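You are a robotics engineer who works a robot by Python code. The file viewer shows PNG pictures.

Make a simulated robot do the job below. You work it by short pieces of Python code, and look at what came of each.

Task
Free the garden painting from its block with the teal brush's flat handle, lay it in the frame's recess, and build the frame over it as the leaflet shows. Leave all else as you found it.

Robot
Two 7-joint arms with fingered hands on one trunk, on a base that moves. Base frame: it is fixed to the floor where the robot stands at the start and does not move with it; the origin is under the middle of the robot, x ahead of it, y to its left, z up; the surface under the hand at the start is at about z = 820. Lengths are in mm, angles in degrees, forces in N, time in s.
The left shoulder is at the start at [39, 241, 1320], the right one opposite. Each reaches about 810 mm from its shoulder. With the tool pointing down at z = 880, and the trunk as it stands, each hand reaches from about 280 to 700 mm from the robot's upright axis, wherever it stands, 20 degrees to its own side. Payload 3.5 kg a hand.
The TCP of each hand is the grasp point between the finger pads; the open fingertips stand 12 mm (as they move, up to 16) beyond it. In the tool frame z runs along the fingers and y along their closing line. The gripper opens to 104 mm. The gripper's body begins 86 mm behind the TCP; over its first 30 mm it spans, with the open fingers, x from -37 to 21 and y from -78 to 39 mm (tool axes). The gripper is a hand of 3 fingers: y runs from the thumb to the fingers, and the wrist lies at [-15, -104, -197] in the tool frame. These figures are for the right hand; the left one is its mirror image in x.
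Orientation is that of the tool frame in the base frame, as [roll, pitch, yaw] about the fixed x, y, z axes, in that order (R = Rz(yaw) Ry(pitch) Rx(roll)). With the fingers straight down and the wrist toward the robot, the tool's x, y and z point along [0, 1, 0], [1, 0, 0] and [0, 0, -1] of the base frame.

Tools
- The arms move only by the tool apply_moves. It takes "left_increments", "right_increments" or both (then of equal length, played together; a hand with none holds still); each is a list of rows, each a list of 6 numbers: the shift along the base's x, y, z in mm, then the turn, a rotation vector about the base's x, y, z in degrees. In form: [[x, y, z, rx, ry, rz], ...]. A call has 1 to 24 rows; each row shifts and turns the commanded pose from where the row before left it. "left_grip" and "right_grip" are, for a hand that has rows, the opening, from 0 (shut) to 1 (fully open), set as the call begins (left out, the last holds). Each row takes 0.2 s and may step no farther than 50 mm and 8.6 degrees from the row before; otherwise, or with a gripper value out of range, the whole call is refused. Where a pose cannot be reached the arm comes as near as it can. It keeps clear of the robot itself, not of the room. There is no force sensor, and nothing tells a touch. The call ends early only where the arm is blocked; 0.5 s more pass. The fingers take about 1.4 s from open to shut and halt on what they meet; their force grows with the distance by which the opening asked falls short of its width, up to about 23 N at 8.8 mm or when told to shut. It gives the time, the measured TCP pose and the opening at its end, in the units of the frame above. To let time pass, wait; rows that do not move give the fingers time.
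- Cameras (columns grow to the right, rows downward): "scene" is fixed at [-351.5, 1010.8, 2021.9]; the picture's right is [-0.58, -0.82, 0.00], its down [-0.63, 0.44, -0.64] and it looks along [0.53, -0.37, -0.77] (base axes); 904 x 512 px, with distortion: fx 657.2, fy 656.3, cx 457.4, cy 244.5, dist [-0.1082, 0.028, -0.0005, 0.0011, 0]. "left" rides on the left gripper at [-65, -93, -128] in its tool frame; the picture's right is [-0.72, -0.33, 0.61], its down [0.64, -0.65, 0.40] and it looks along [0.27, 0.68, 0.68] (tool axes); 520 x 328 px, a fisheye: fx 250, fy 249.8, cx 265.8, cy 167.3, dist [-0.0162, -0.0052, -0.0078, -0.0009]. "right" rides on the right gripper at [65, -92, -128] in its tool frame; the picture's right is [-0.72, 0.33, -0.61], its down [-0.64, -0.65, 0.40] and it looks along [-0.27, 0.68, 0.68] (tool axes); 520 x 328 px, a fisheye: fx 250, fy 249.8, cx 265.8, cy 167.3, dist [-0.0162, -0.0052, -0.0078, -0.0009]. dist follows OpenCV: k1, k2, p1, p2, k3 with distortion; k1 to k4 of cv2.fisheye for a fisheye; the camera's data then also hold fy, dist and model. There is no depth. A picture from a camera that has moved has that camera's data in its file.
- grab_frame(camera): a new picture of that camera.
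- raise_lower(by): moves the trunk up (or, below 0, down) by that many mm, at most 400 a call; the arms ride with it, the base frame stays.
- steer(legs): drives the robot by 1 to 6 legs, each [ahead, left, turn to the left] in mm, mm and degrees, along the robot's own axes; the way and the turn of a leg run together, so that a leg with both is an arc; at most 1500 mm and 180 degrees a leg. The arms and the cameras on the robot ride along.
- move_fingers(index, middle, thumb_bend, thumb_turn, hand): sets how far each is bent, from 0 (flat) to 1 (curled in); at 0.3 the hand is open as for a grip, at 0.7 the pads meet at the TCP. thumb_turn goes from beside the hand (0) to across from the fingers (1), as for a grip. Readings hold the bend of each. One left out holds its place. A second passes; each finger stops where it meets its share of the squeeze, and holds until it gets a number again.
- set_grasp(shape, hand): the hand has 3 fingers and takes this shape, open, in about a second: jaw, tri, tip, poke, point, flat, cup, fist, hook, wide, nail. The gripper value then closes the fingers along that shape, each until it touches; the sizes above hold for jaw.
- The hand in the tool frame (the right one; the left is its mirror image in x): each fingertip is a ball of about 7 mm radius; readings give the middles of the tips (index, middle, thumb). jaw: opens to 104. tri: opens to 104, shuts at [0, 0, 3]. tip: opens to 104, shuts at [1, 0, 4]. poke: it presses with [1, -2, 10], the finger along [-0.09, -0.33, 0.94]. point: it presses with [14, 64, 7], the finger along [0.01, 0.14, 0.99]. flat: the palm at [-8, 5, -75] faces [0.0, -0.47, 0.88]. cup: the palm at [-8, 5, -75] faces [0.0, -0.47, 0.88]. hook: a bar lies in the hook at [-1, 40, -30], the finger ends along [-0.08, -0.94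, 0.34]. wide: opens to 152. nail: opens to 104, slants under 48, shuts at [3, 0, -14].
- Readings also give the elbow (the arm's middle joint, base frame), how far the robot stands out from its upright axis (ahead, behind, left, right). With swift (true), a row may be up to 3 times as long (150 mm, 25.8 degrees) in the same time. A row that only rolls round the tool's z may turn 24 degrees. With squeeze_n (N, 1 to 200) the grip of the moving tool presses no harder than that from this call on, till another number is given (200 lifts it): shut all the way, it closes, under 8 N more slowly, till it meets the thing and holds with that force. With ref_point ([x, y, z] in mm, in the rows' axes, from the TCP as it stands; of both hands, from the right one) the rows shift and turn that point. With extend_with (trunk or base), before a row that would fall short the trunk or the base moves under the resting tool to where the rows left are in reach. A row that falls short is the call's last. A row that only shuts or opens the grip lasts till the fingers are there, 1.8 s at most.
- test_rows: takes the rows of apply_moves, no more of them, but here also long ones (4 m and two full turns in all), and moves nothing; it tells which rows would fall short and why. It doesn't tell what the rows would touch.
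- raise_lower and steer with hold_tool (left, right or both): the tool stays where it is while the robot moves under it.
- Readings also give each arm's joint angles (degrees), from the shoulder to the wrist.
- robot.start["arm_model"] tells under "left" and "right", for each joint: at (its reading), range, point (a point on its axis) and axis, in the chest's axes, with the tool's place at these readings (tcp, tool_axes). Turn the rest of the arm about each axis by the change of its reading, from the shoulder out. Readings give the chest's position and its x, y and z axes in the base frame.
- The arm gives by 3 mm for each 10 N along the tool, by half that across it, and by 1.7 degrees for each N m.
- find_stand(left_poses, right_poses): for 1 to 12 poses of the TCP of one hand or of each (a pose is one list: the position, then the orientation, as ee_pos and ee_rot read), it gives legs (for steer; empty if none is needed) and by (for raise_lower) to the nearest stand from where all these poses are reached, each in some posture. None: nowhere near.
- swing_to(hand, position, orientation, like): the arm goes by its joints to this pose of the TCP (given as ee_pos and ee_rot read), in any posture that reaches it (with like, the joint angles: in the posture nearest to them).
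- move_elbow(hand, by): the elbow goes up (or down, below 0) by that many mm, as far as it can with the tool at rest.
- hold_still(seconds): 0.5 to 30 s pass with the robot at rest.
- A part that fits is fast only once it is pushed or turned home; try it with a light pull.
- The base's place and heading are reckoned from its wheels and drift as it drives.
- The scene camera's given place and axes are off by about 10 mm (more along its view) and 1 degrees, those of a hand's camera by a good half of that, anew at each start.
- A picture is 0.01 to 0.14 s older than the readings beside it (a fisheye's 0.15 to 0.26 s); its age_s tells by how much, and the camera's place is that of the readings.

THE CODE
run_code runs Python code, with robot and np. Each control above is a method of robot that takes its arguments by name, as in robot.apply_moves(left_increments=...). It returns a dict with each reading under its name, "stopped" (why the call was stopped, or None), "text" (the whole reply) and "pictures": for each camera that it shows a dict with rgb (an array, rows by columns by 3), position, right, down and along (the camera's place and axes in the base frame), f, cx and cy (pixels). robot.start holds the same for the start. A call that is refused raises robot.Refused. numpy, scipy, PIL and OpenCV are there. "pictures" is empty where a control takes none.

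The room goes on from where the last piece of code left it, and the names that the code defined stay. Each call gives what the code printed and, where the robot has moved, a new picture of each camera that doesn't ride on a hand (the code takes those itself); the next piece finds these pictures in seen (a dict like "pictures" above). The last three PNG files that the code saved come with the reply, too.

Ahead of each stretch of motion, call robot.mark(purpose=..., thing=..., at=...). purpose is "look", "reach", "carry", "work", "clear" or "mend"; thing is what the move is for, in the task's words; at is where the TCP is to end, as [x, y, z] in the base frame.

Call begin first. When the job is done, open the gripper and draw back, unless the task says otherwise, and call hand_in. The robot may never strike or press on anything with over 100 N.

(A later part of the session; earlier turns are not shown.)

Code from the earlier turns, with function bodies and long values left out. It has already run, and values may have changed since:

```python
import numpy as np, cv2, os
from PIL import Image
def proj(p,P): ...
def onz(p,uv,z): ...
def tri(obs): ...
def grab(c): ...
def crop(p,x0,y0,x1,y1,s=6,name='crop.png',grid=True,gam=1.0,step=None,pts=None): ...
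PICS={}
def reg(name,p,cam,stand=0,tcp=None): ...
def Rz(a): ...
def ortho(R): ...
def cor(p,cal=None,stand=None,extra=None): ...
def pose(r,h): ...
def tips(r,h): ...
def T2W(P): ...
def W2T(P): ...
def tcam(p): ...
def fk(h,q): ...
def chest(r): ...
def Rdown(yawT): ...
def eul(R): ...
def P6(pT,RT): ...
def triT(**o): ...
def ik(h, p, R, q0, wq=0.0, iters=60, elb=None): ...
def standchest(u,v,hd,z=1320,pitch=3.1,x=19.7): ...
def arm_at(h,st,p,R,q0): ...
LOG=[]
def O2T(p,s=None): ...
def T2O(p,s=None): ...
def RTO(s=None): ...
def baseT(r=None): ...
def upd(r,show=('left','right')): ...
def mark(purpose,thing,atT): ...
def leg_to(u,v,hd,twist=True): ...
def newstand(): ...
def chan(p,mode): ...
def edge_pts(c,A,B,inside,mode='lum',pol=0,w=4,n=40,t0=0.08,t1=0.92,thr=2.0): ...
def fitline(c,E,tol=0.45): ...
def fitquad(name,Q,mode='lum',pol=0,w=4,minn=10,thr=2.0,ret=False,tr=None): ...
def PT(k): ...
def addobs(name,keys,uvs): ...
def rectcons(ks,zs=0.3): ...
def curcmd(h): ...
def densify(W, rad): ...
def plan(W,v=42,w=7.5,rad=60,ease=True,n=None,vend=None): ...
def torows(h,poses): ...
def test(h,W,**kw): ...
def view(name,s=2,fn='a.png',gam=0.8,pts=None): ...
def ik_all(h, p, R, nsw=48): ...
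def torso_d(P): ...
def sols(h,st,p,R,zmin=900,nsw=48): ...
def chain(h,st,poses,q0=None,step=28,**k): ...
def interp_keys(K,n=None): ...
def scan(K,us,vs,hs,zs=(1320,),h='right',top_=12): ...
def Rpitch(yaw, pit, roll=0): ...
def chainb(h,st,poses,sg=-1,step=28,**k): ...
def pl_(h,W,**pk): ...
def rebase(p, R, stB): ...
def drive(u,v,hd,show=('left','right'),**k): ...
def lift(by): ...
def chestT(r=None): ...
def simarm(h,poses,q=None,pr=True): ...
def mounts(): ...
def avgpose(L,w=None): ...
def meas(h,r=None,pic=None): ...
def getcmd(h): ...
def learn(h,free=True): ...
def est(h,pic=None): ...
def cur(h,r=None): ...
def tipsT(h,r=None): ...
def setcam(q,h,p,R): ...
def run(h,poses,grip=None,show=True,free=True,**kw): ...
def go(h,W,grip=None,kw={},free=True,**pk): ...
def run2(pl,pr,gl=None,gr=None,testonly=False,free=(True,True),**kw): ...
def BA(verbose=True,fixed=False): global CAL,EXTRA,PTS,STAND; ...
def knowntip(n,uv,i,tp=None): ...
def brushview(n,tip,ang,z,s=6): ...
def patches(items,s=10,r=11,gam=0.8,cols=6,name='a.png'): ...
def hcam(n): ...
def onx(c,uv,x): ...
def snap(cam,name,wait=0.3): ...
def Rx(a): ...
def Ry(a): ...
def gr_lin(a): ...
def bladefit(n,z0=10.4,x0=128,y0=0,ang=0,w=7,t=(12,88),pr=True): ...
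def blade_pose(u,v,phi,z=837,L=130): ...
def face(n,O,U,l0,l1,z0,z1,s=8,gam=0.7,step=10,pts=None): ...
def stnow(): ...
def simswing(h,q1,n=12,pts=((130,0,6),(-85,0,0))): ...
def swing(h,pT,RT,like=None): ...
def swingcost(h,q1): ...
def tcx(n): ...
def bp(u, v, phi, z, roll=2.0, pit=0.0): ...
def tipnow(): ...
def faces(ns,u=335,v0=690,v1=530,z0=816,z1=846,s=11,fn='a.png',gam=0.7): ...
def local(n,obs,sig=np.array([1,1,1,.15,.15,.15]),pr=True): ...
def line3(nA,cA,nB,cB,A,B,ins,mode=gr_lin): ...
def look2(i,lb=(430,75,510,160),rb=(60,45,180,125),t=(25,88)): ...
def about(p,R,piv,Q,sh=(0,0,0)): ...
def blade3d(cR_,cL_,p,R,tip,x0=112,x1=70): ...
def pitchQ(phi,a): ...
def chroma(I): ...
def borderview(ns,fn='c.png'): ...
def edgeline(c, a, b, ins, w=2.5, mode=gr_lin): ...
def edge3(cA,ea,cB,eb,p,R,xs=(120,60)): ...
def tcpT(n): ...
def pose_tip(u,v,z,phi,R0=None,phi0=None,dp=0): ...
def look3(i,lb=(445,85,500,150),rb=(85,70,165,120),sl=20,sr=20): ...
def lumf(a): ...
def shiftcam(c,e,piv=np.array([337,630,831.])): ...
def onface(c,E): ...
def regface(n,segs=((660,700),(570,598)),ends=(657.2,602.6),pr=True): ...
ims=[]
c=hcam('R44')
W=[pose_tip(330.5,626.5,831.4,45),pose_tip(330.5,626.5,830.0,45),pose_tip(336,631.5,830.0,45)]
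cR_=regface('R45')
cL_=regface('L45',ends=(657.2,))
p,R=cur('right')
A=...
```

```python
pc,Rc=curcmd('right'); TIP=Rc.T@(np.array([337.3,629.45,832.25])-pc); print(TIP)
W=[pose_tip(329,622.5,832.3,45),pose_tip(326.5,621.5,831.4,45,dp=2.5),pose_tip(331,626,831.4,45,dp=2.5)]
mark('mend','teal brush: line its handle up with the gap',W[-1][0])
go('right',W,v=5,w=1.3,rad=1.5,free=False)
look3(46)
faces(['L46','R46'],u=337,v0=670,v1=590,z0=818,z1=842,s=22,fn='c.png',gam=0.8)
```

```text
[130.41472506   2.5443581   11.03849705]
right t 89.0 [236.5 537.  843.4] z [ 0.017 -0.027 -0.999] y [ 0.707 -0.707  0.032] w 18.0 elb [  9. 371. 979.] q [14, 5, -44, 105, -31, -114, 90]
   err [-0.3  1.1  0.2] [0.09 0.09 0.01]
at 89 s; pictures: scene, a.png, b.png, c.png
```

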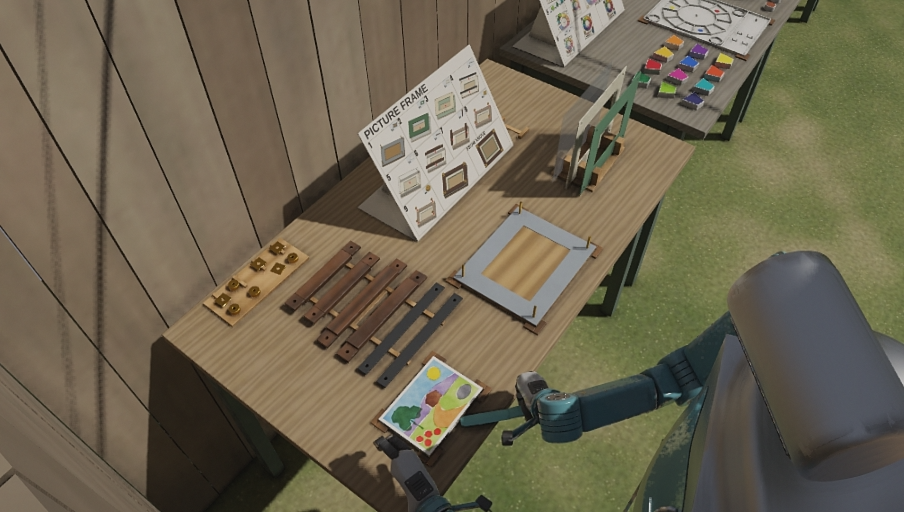

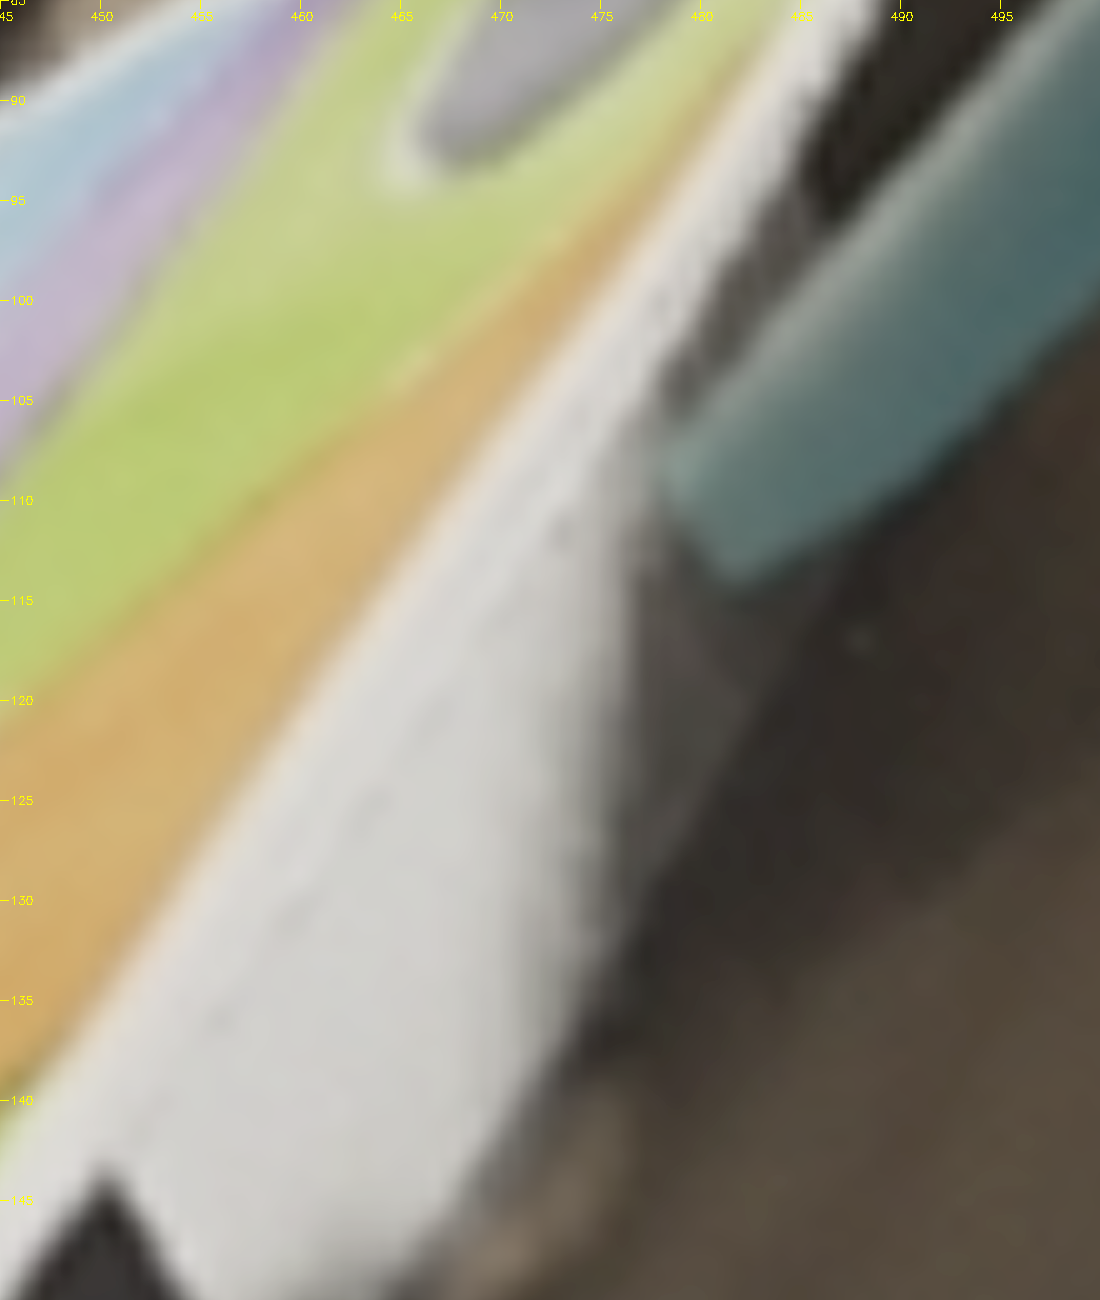

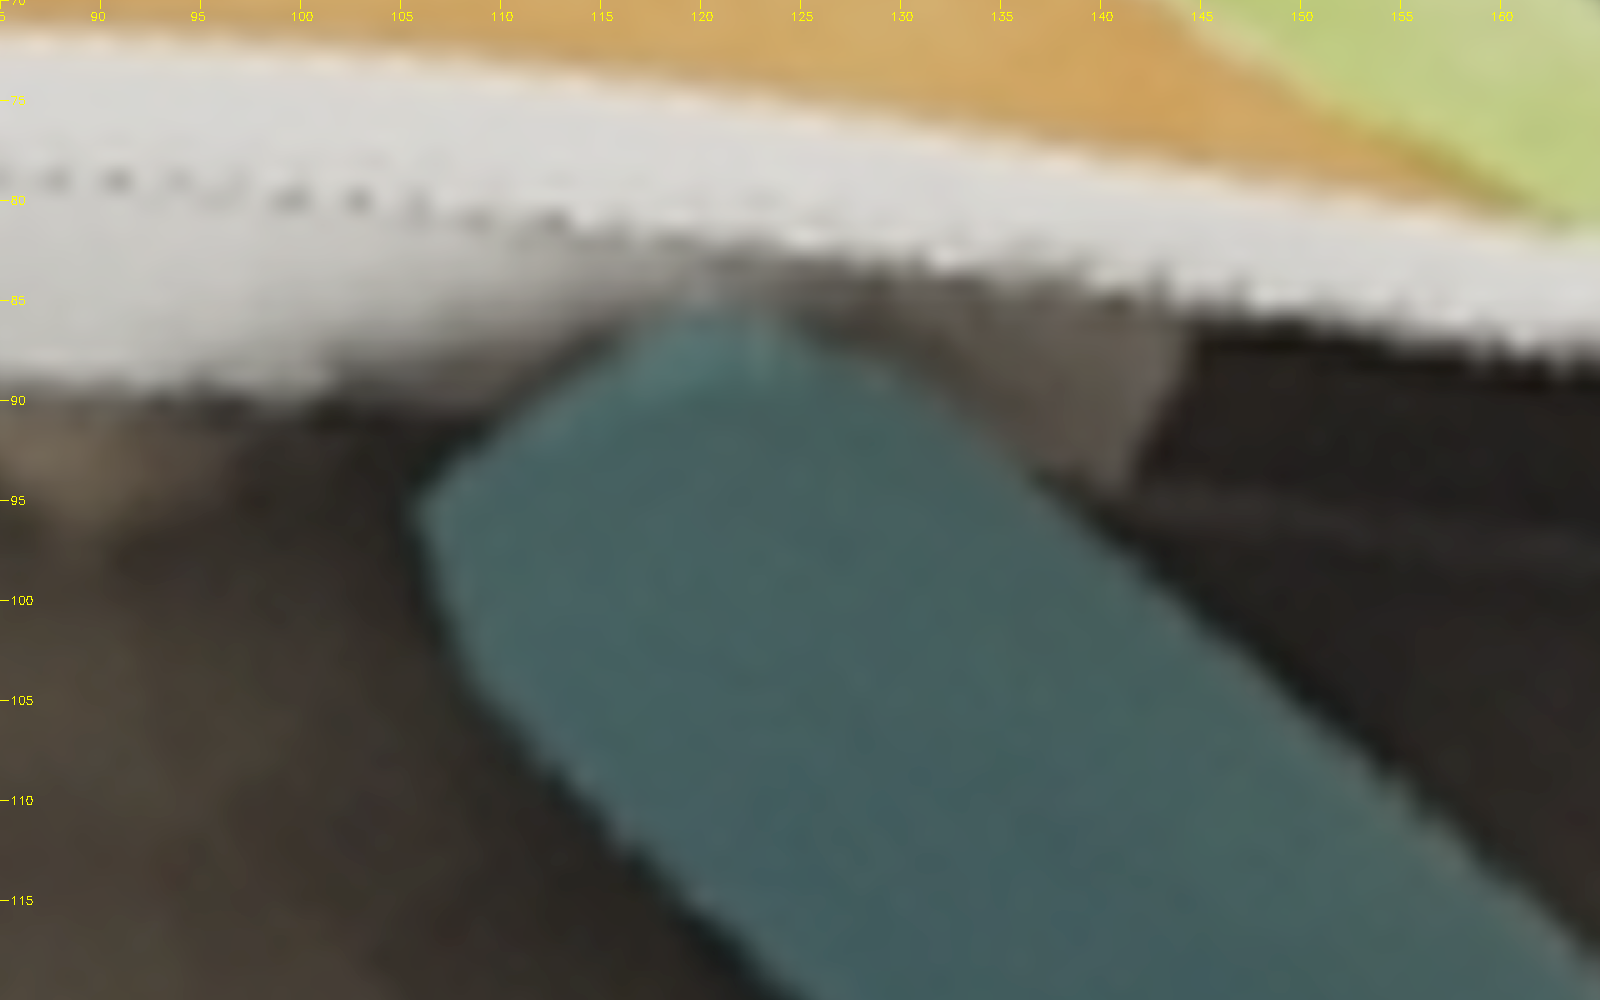

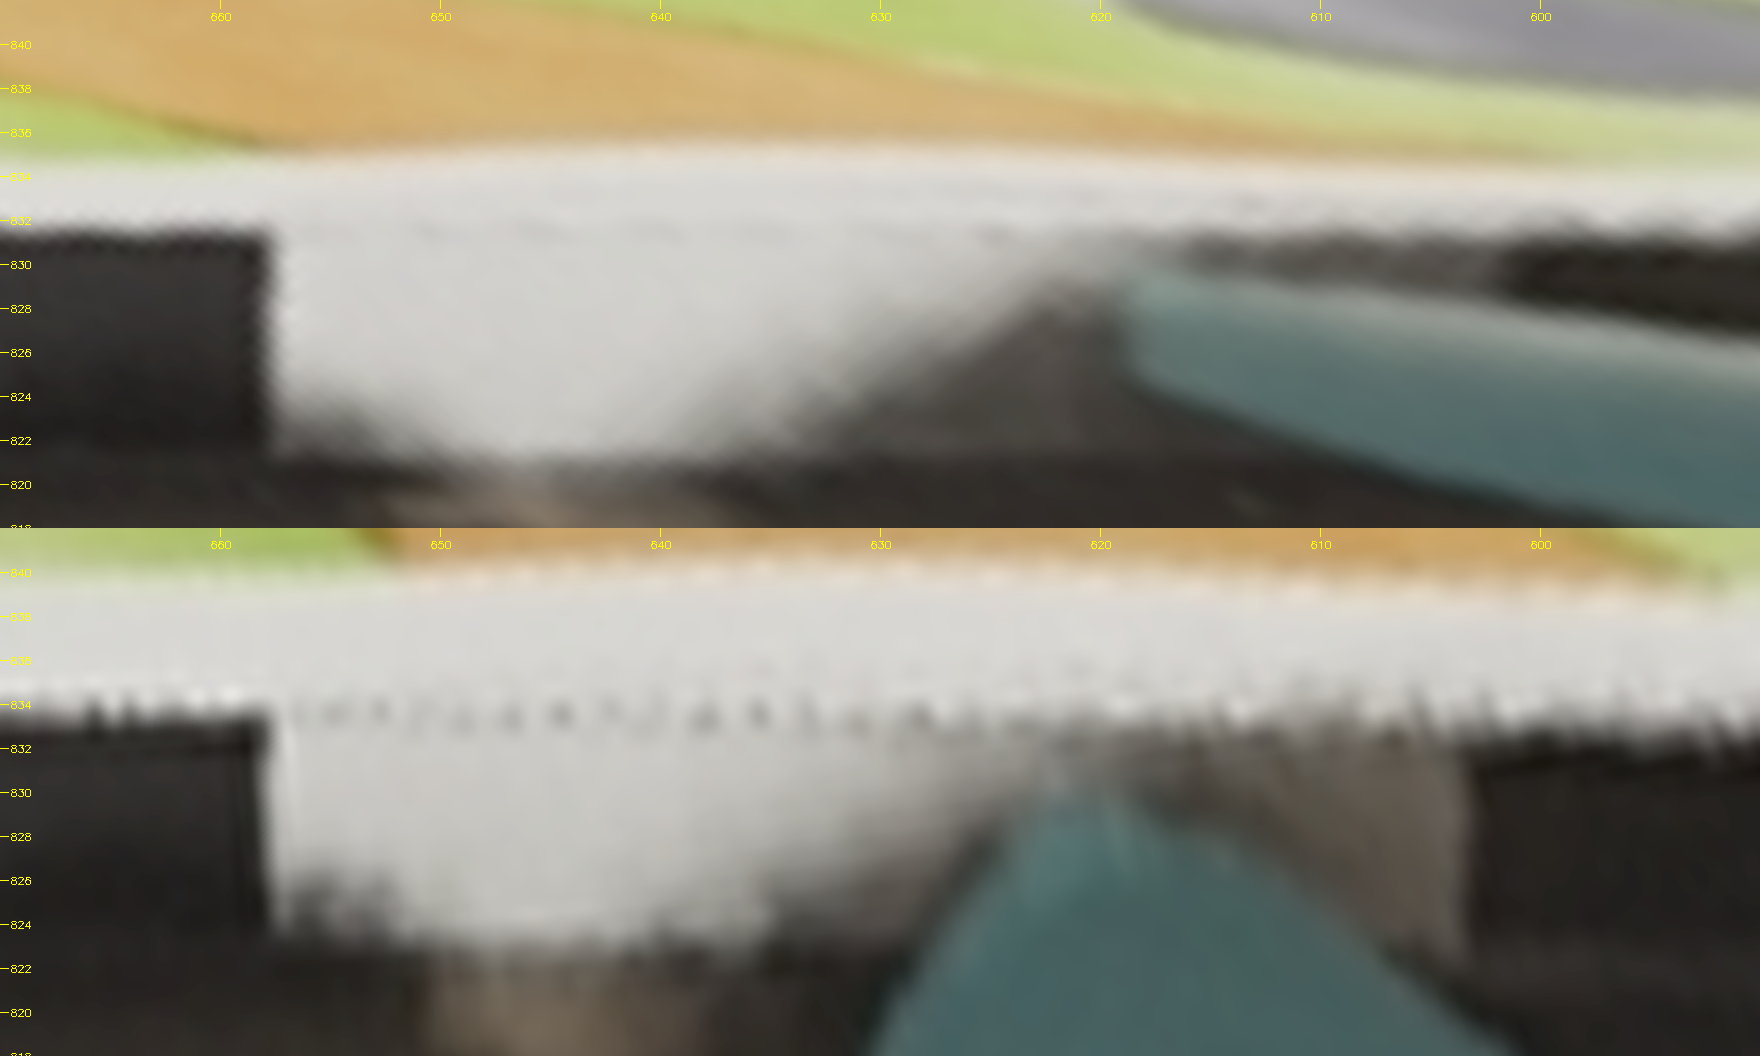

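```python
cR_=regface('R46'); cL_=regface('L46',ends=(657.2,))
p,R=cur('right')
a=edge3(cR_,((110,105),(162,152),(140,115)),cL_,((490,109),(510,88),(495,96)),p,R,xs=(130,120,90,60))
for k,(a,b) in {'tipL':((105.6,95.3),(481.7,114.8)),'tipR':((120.5,85),(478,107.7))}.items():
    X,e=tri([(cR_,a),(cL_,b)]); print(k,X.round(1),e,'tool',(R.T@(X-p)).round(1))
```

```text
R46 [-0.55 -0.63 -1.49 -0.35 -0.01  0.07] [36, 38] [12, 12] 0.0867473290765588
L46 [ 0.06 -0.55 -0.53  0.12 -0.01 -0.  ] [35, 36] [12] 0.10527322125392402
[[322.7, 634.5, 830.0], [315.5, 627.5, 830.3], [293.9, 606.7, 831.4], [272.3, 585.9, 832.5]] tool [[130.0, -8.3, 12.3], [120.0, -8.5, 12.0], [90.0, -9.0, 11.1], [60.0, -9.6, 10.2]] 40 0.13 40 0.07
tipL [324.5 631.6 830.2] [array([0.1, 0.3]), array([-0.3, -0. ])] tool [129.3  -5.   12.2]
tipR [333.9 621.3 831. ] [array([0.2, 0.6]), array([-0.6, -0. ])] tool [128.6   8.9  11.8]
at 89 s; pictures: none, as the robot has not moved
```

```python
def knee(n,off=(0,0)):
    c=hcam(n); o=np.array(off,float)
    def ln(a,b,ins,w=2.5):
        A,B,I_=[onz(c,np.array([x],float)+o,11)[0] for x in(a,b,ins)]
        E=edge_pts(c,A,B,I_,gr_lin,1,w=w,t0=0,t1=1,n=30,thr=1); nn,inl,rms=fitline(c,E); return nn
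    n1=ln((111,110),(160,154),(140,120)); n2=ln((104.5,99),(106.3,104),(115,100),2)
    d=np.cross(n1,n2); d*=np.sign(d[2]); return proj(c,c['position']+100*d/np.linalg.norm(d))[0], np.polyfit(*onz(c,np.array([proj(c,c['position']+np.cross(n1,[1,0,0])*1)[0]]),11).T[:2],0) if 0 else None
for n,o in(('R30',(2.5,-4.5)),('R33',(4,-6)),('R41',(0,3)),('R42',(1,1)),('R43',(0,0)),('R44',(0,0)),('R45',(3,-4)),('R46',(1.6,-1.7))):
    k=knee(n,o)[0]; d=k-np.array([107,106.]); ab=np.linalg.solve([[1.04,-0.19],[-0.79,0.93]],d); print(n,k.round(2),'dy,dz',ab.round(2))
```

```text
R30 [109.72 102.52] dy,dz [ 2.29 -1.79]
R33 [110.89 100.9 ] dy,dz [ 3.24 -2.74]
R41 [107.65 110.62] dy,dz [1.82 6.51]
R42 [107.72 107.79] dy,dz [1.24 2.98]
R43 [106.79 106.69] dy,dz [-0.08  0.67]
R44 [107.18 106.59] dy,dz [0.34 0.92]
R45 [110.07 102.53] dy,dz [ 2.69 -1.44]
R46 [108.49 104.63] dy,dz [ 1.38 -0.31]
at 89 s; pictures: none, as the robot has not moved
```

```python
p,R=curcmd('right')
W=[(p+[2.2,2.6,0.8],R),(p+[7,7.5,1.25],R)]
mark('work','garden painting: slip the brush handle into the gap',W[-1][0])
go('right',W,v=1.8,rad=0.5,free=False)
look3(47)
faces(['L47','R47'],u=337,v0=670,v1=590,z0=818,z1=842,s=22,fn='c.png',gam=0.8)
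```

```text
right t 90.7 [244.4 543.9 844.4] z [ 0.017 -0.027 -0.999] y [ 0.707 -0.706  0.031] w 18.0 elb [ 15. 379. 979.] q [15, 3, -44, 103, -31, -113, 89]
   err [ 0.6  0.5 -0.1] [0.12 0.12 0.03]
at 91 s; pictures: scene, a.png, b.png, c.png
```

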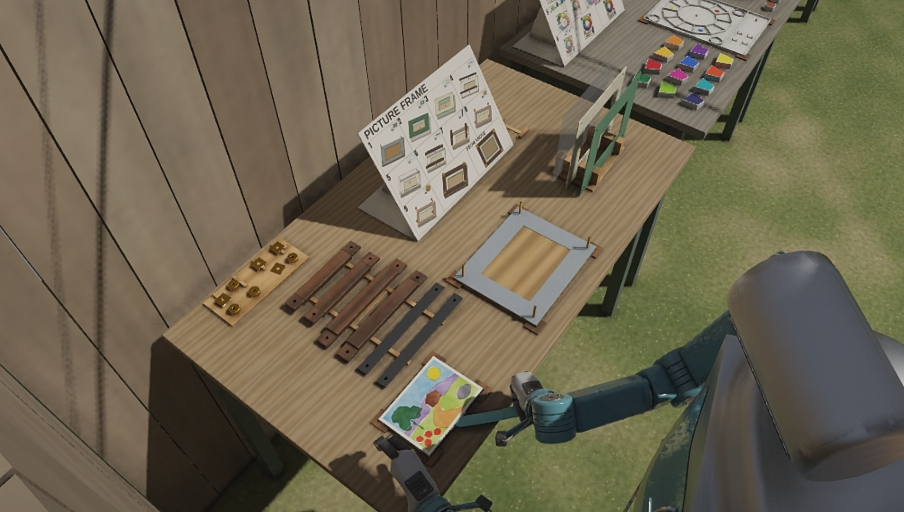

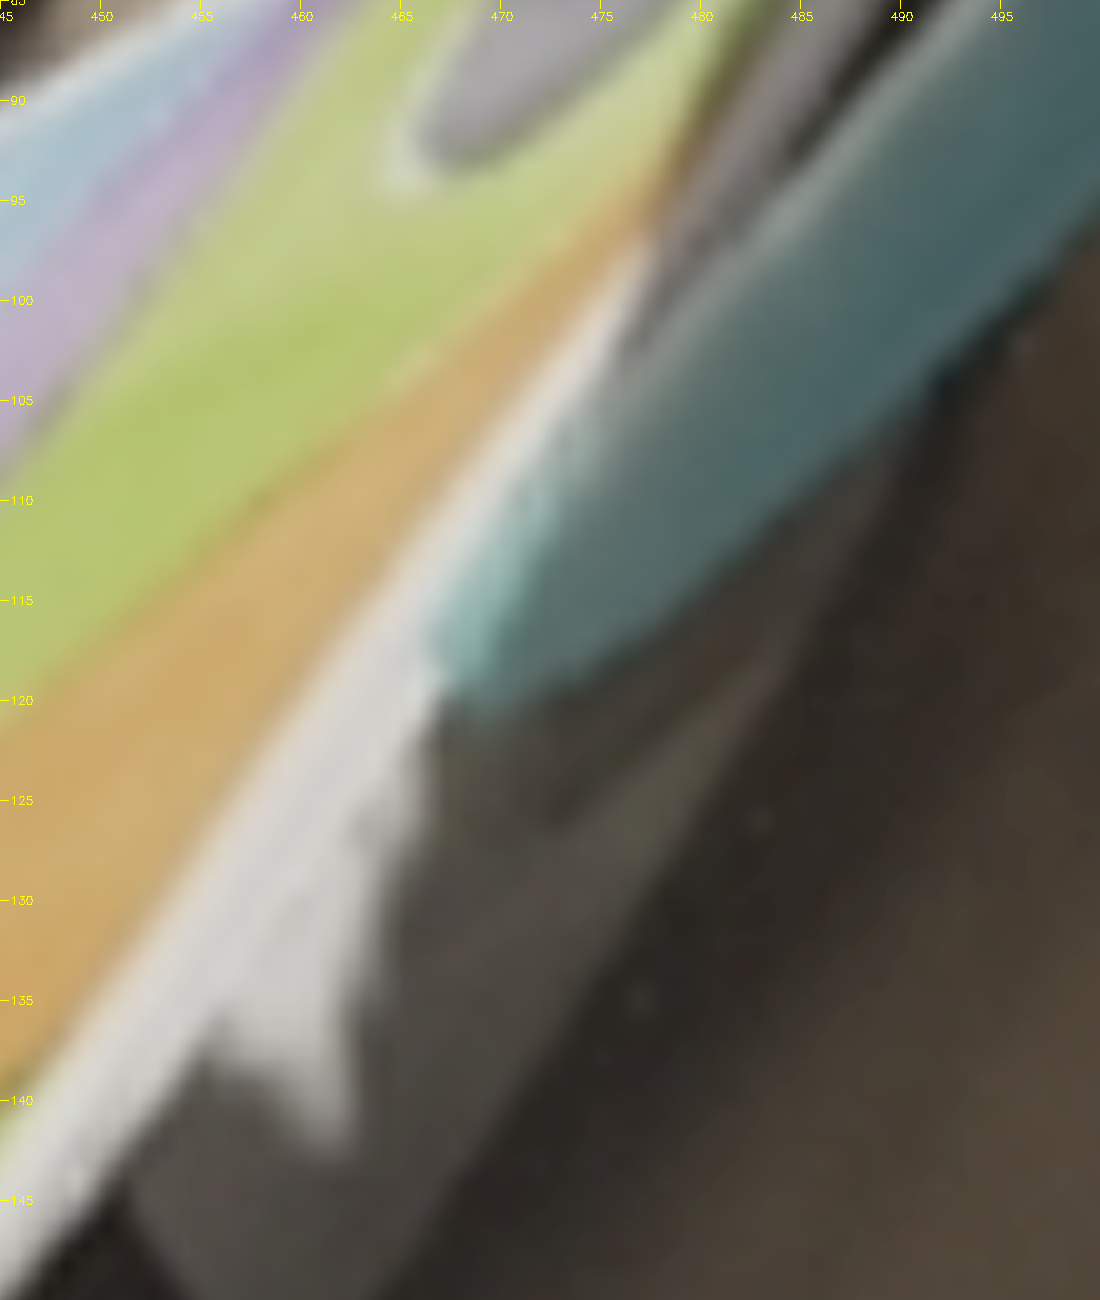

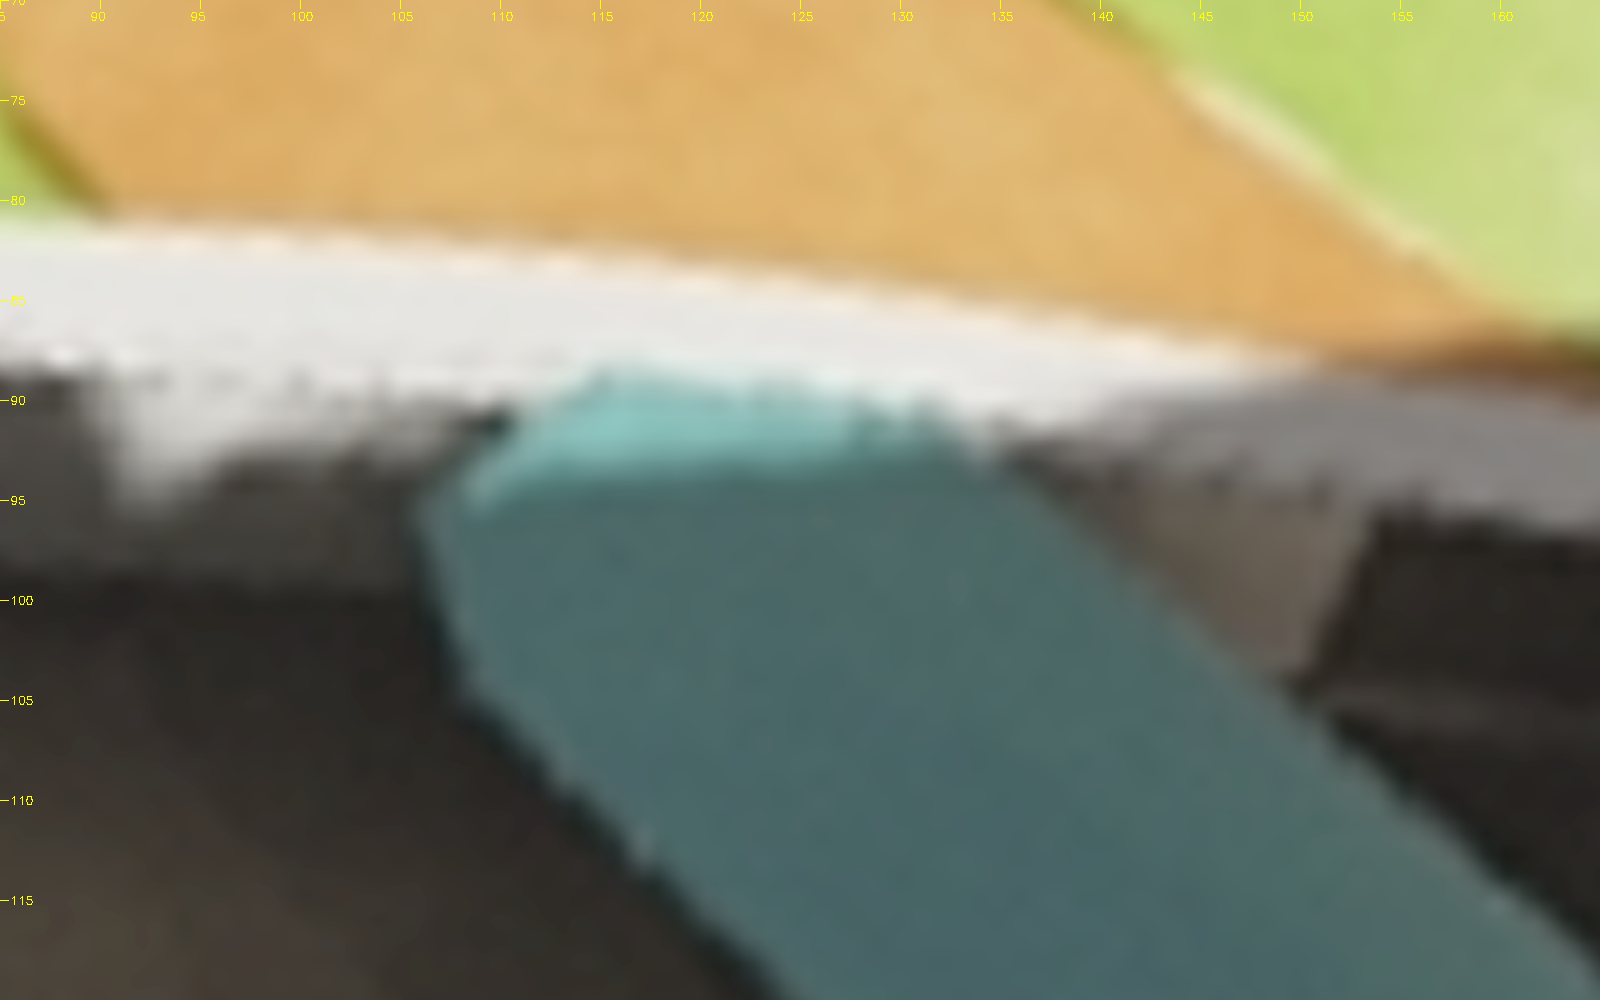

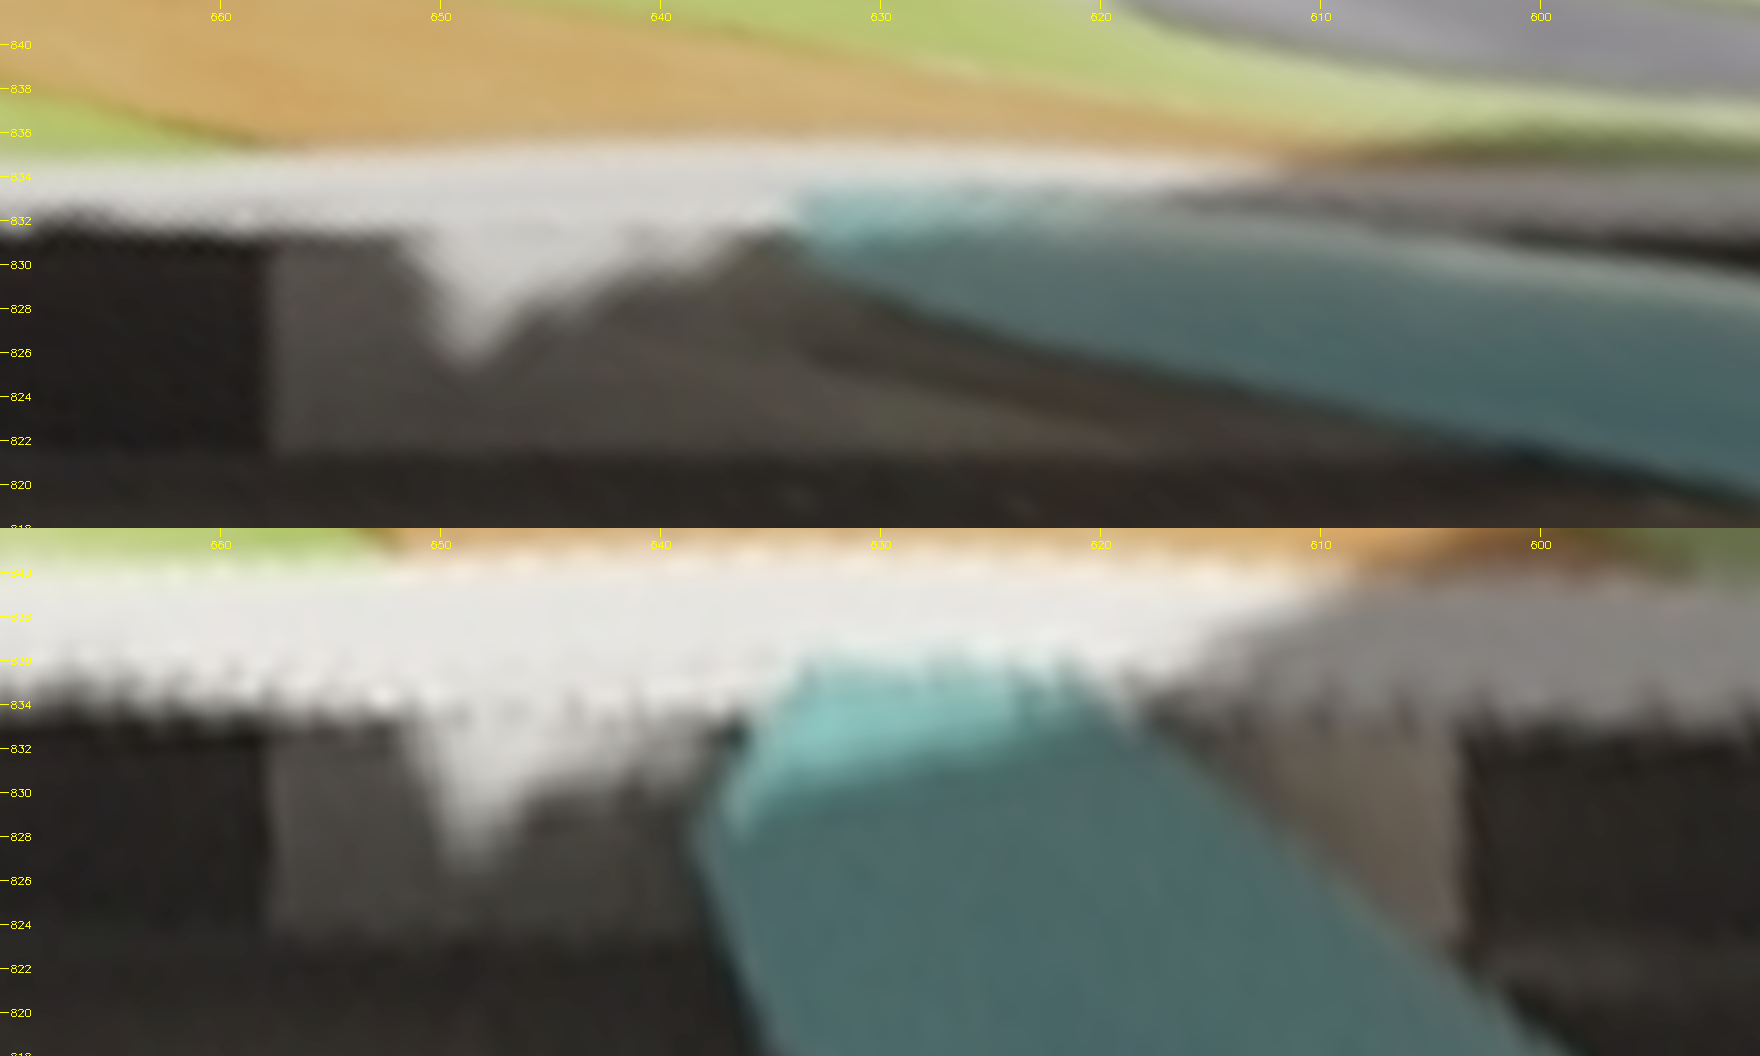

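```python
p,R=curcmd('right')
W=[(p+[3,1.5,-0.3],R),(p+[11,6.5,-0.4],R)]
mark('work','garden painting: slip the brush handle under it',W[-1][0])
go('right',W,v=2.5,rad=0.5,free=False)
look3(48)
faces(['L48','R48'],u=337,v0=670,v1=590,z0=818,z1=842,s=22,fn='c.png',gam=0.8)
```

```text
right t 92.5 [255.1 550.1 844. ] z [ 0.017 -0.027 -1.   ] y [ 0.707 -0.707  0.031] w 18.0 elb [ 21. 386. 981.] q [17, 2, -43, 100, -31, -112, 89]
   err [ 0.3  0.2 -0.1] [ 0.13  0.13 -0.  ]
at 93 s; pictures: scene, a.png, b.png, c.png
```

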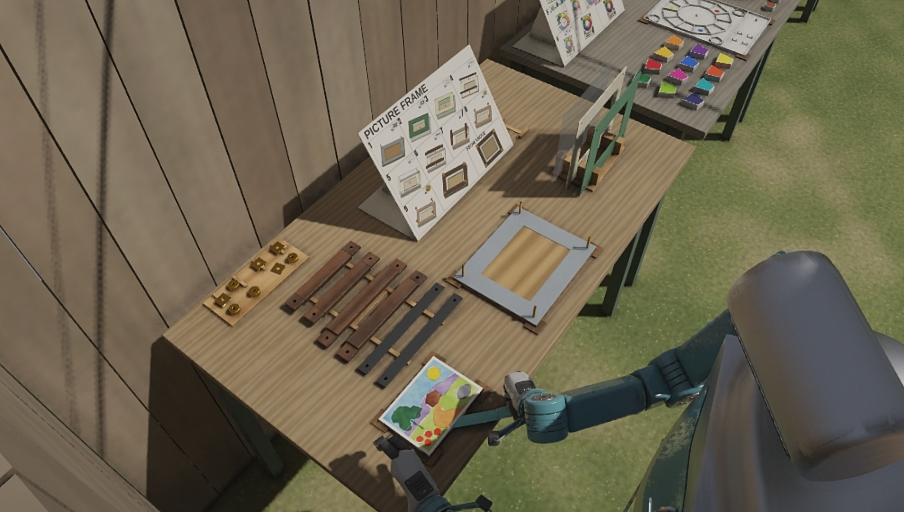

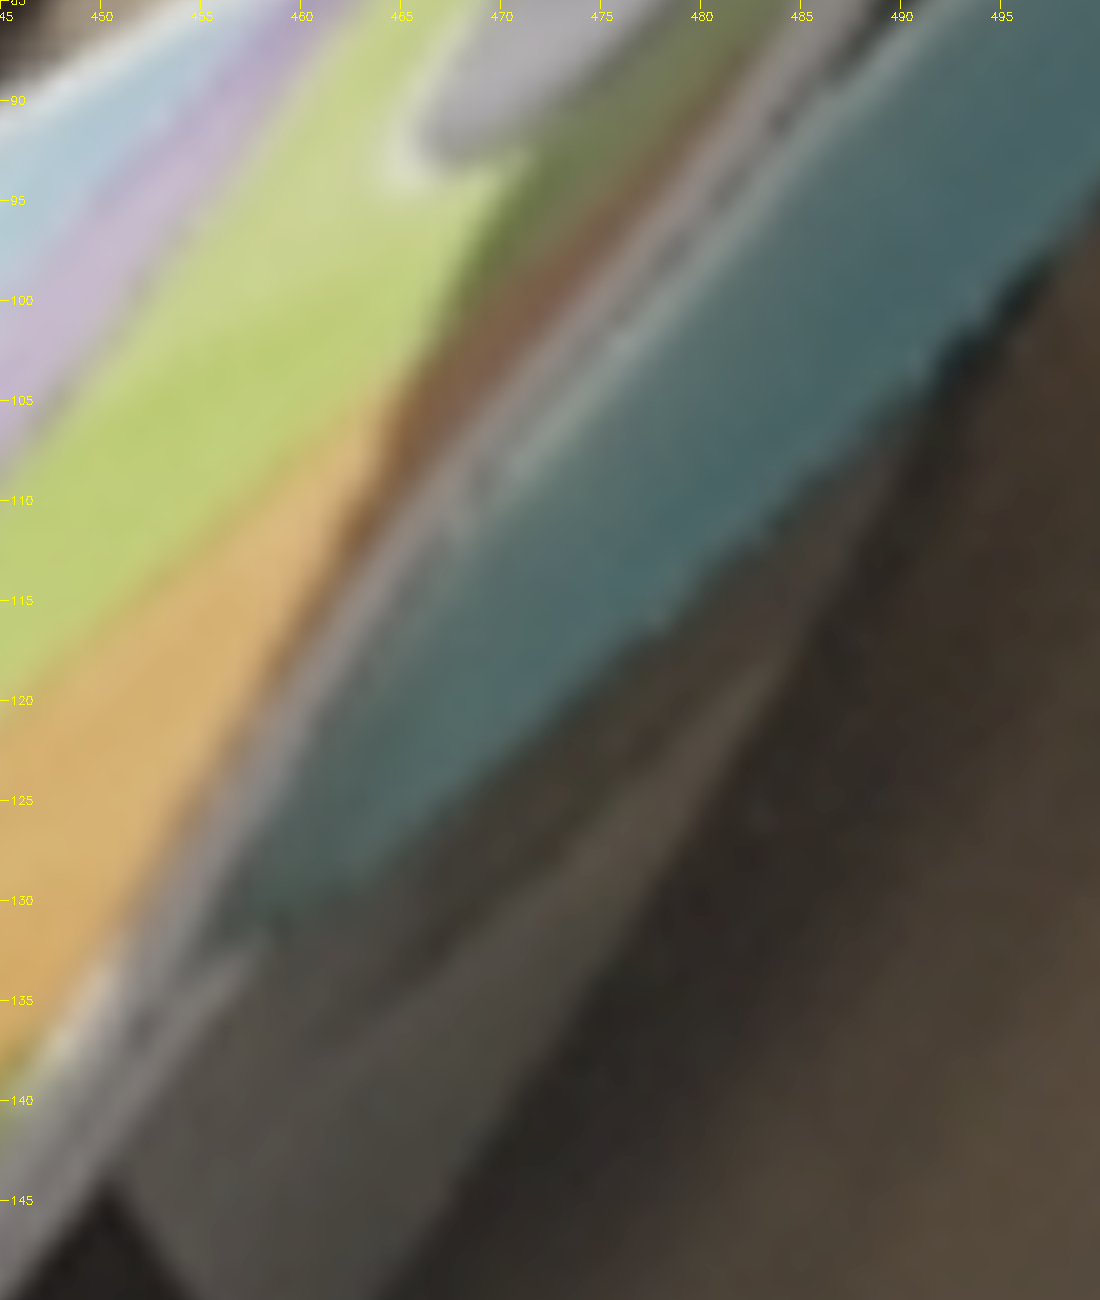

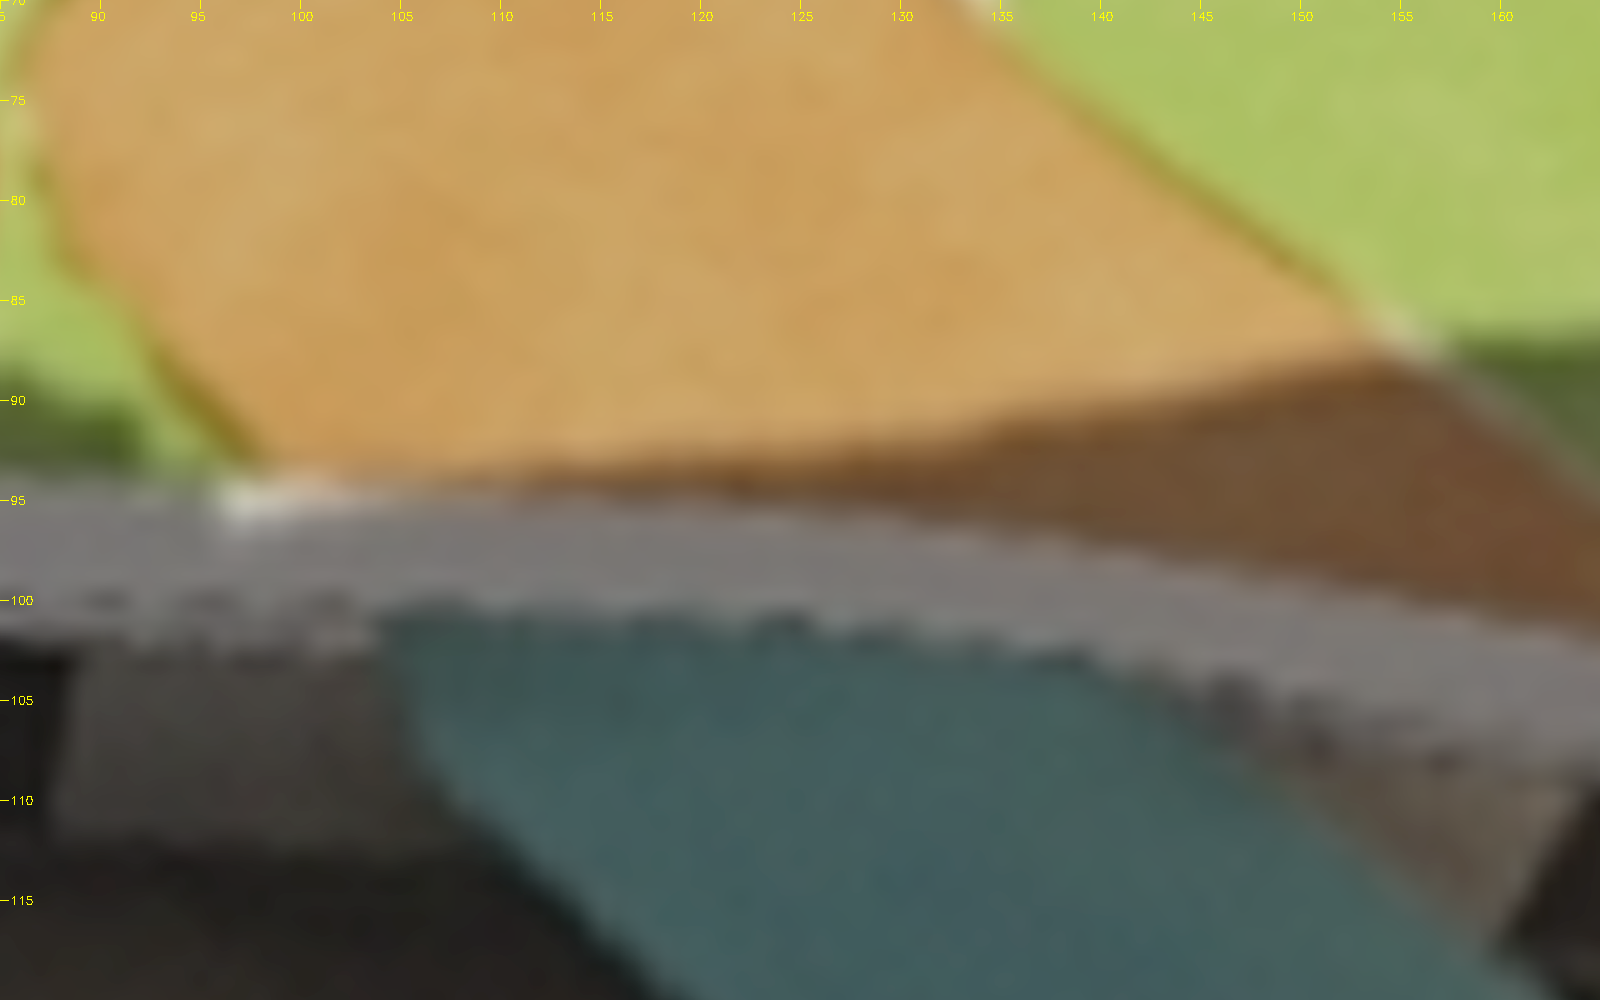

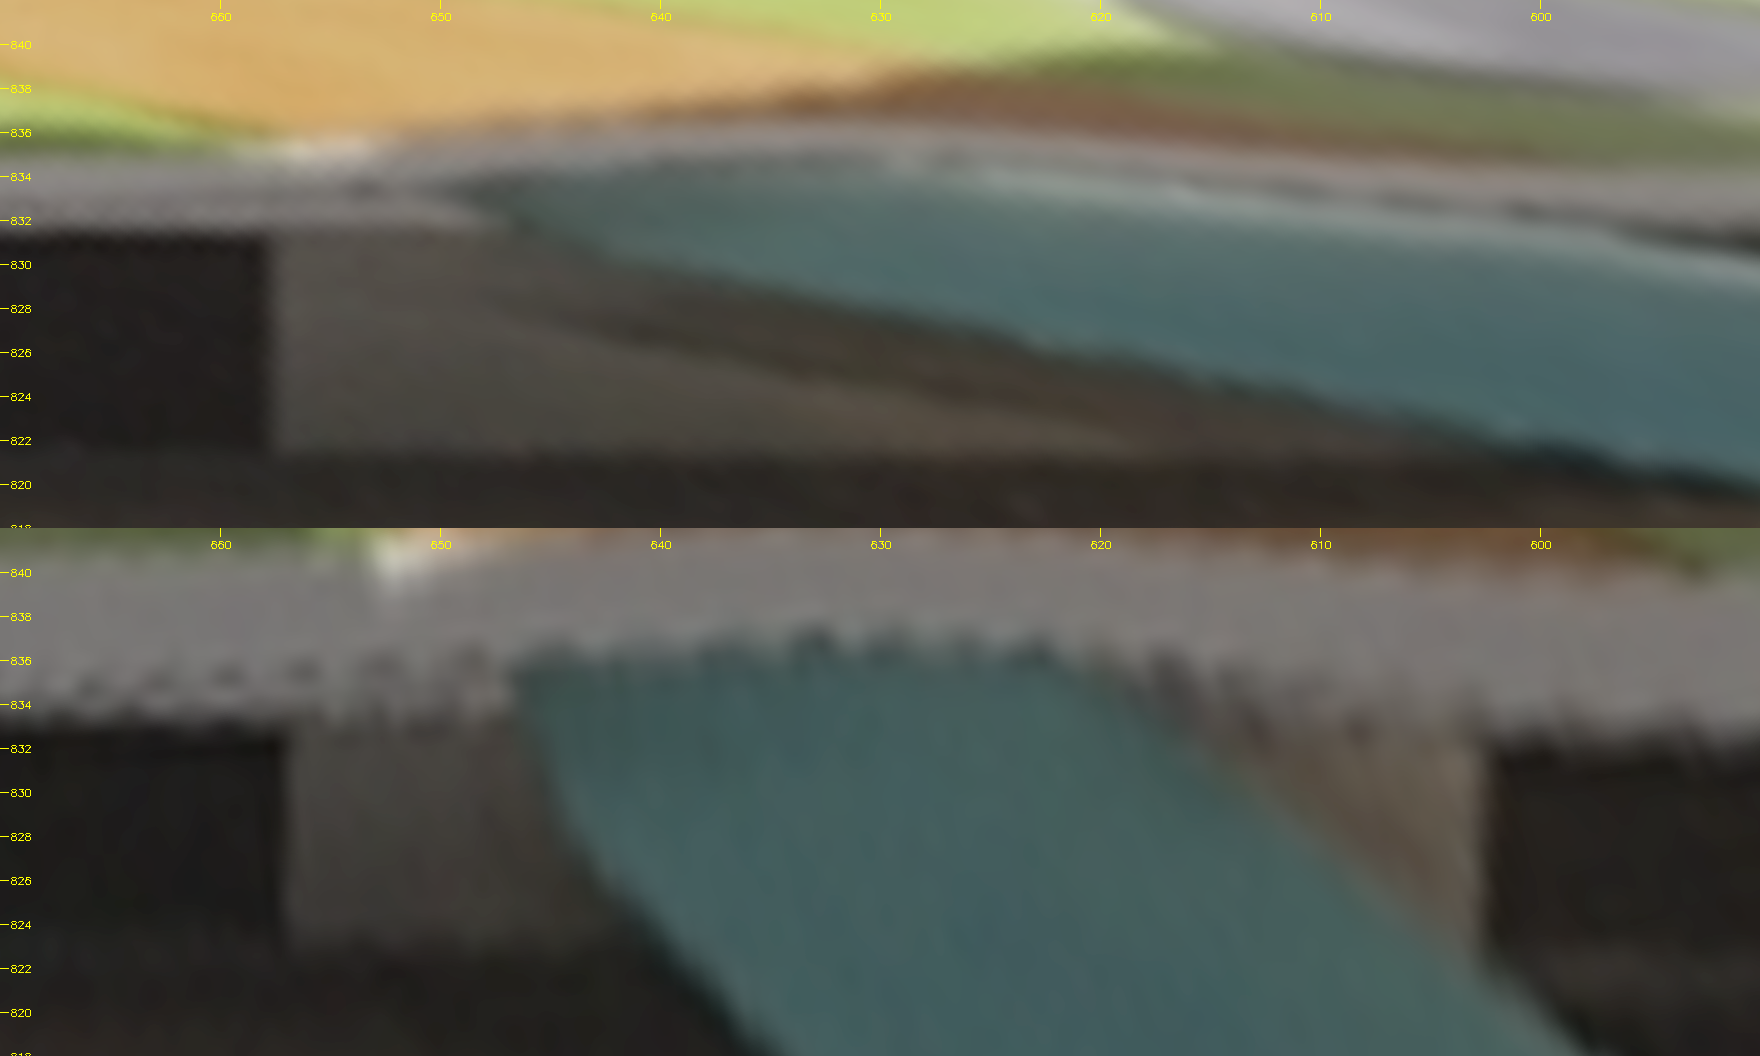

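```python
p,R=curcmd('right')
W=[(p+[9,7,-0.2],R),(p+[13,27,-0.3],R)]
mark('work','garden painting: cut its glue with the brush handle',W[-1][0])
go('right',W,v=4,rad=3,free=False)
look3(49,lb=(400,100,500,200),rb=(50,70,200,150),sl=12,sr=12)
faces(['L49','R49'],u=337,v0=725,v1=590,z0=818,z1=844,s=14,fn='c.png',gam=0.8)
```

```text
right t 94.6 [268.  577.8 844.2] z [ 0.017 -0.028 -0.999] y [ 0.707 -0.706  0.032] w 17.9 elb [ 35. 415. 991.] q [20, -2, -44, 93, -31, -111, 90]
   err [0.2 0.9 0.4] [0.08 0.09 0.03]
at 95 s; pictures: scene, a.png, b.png, c.png
```

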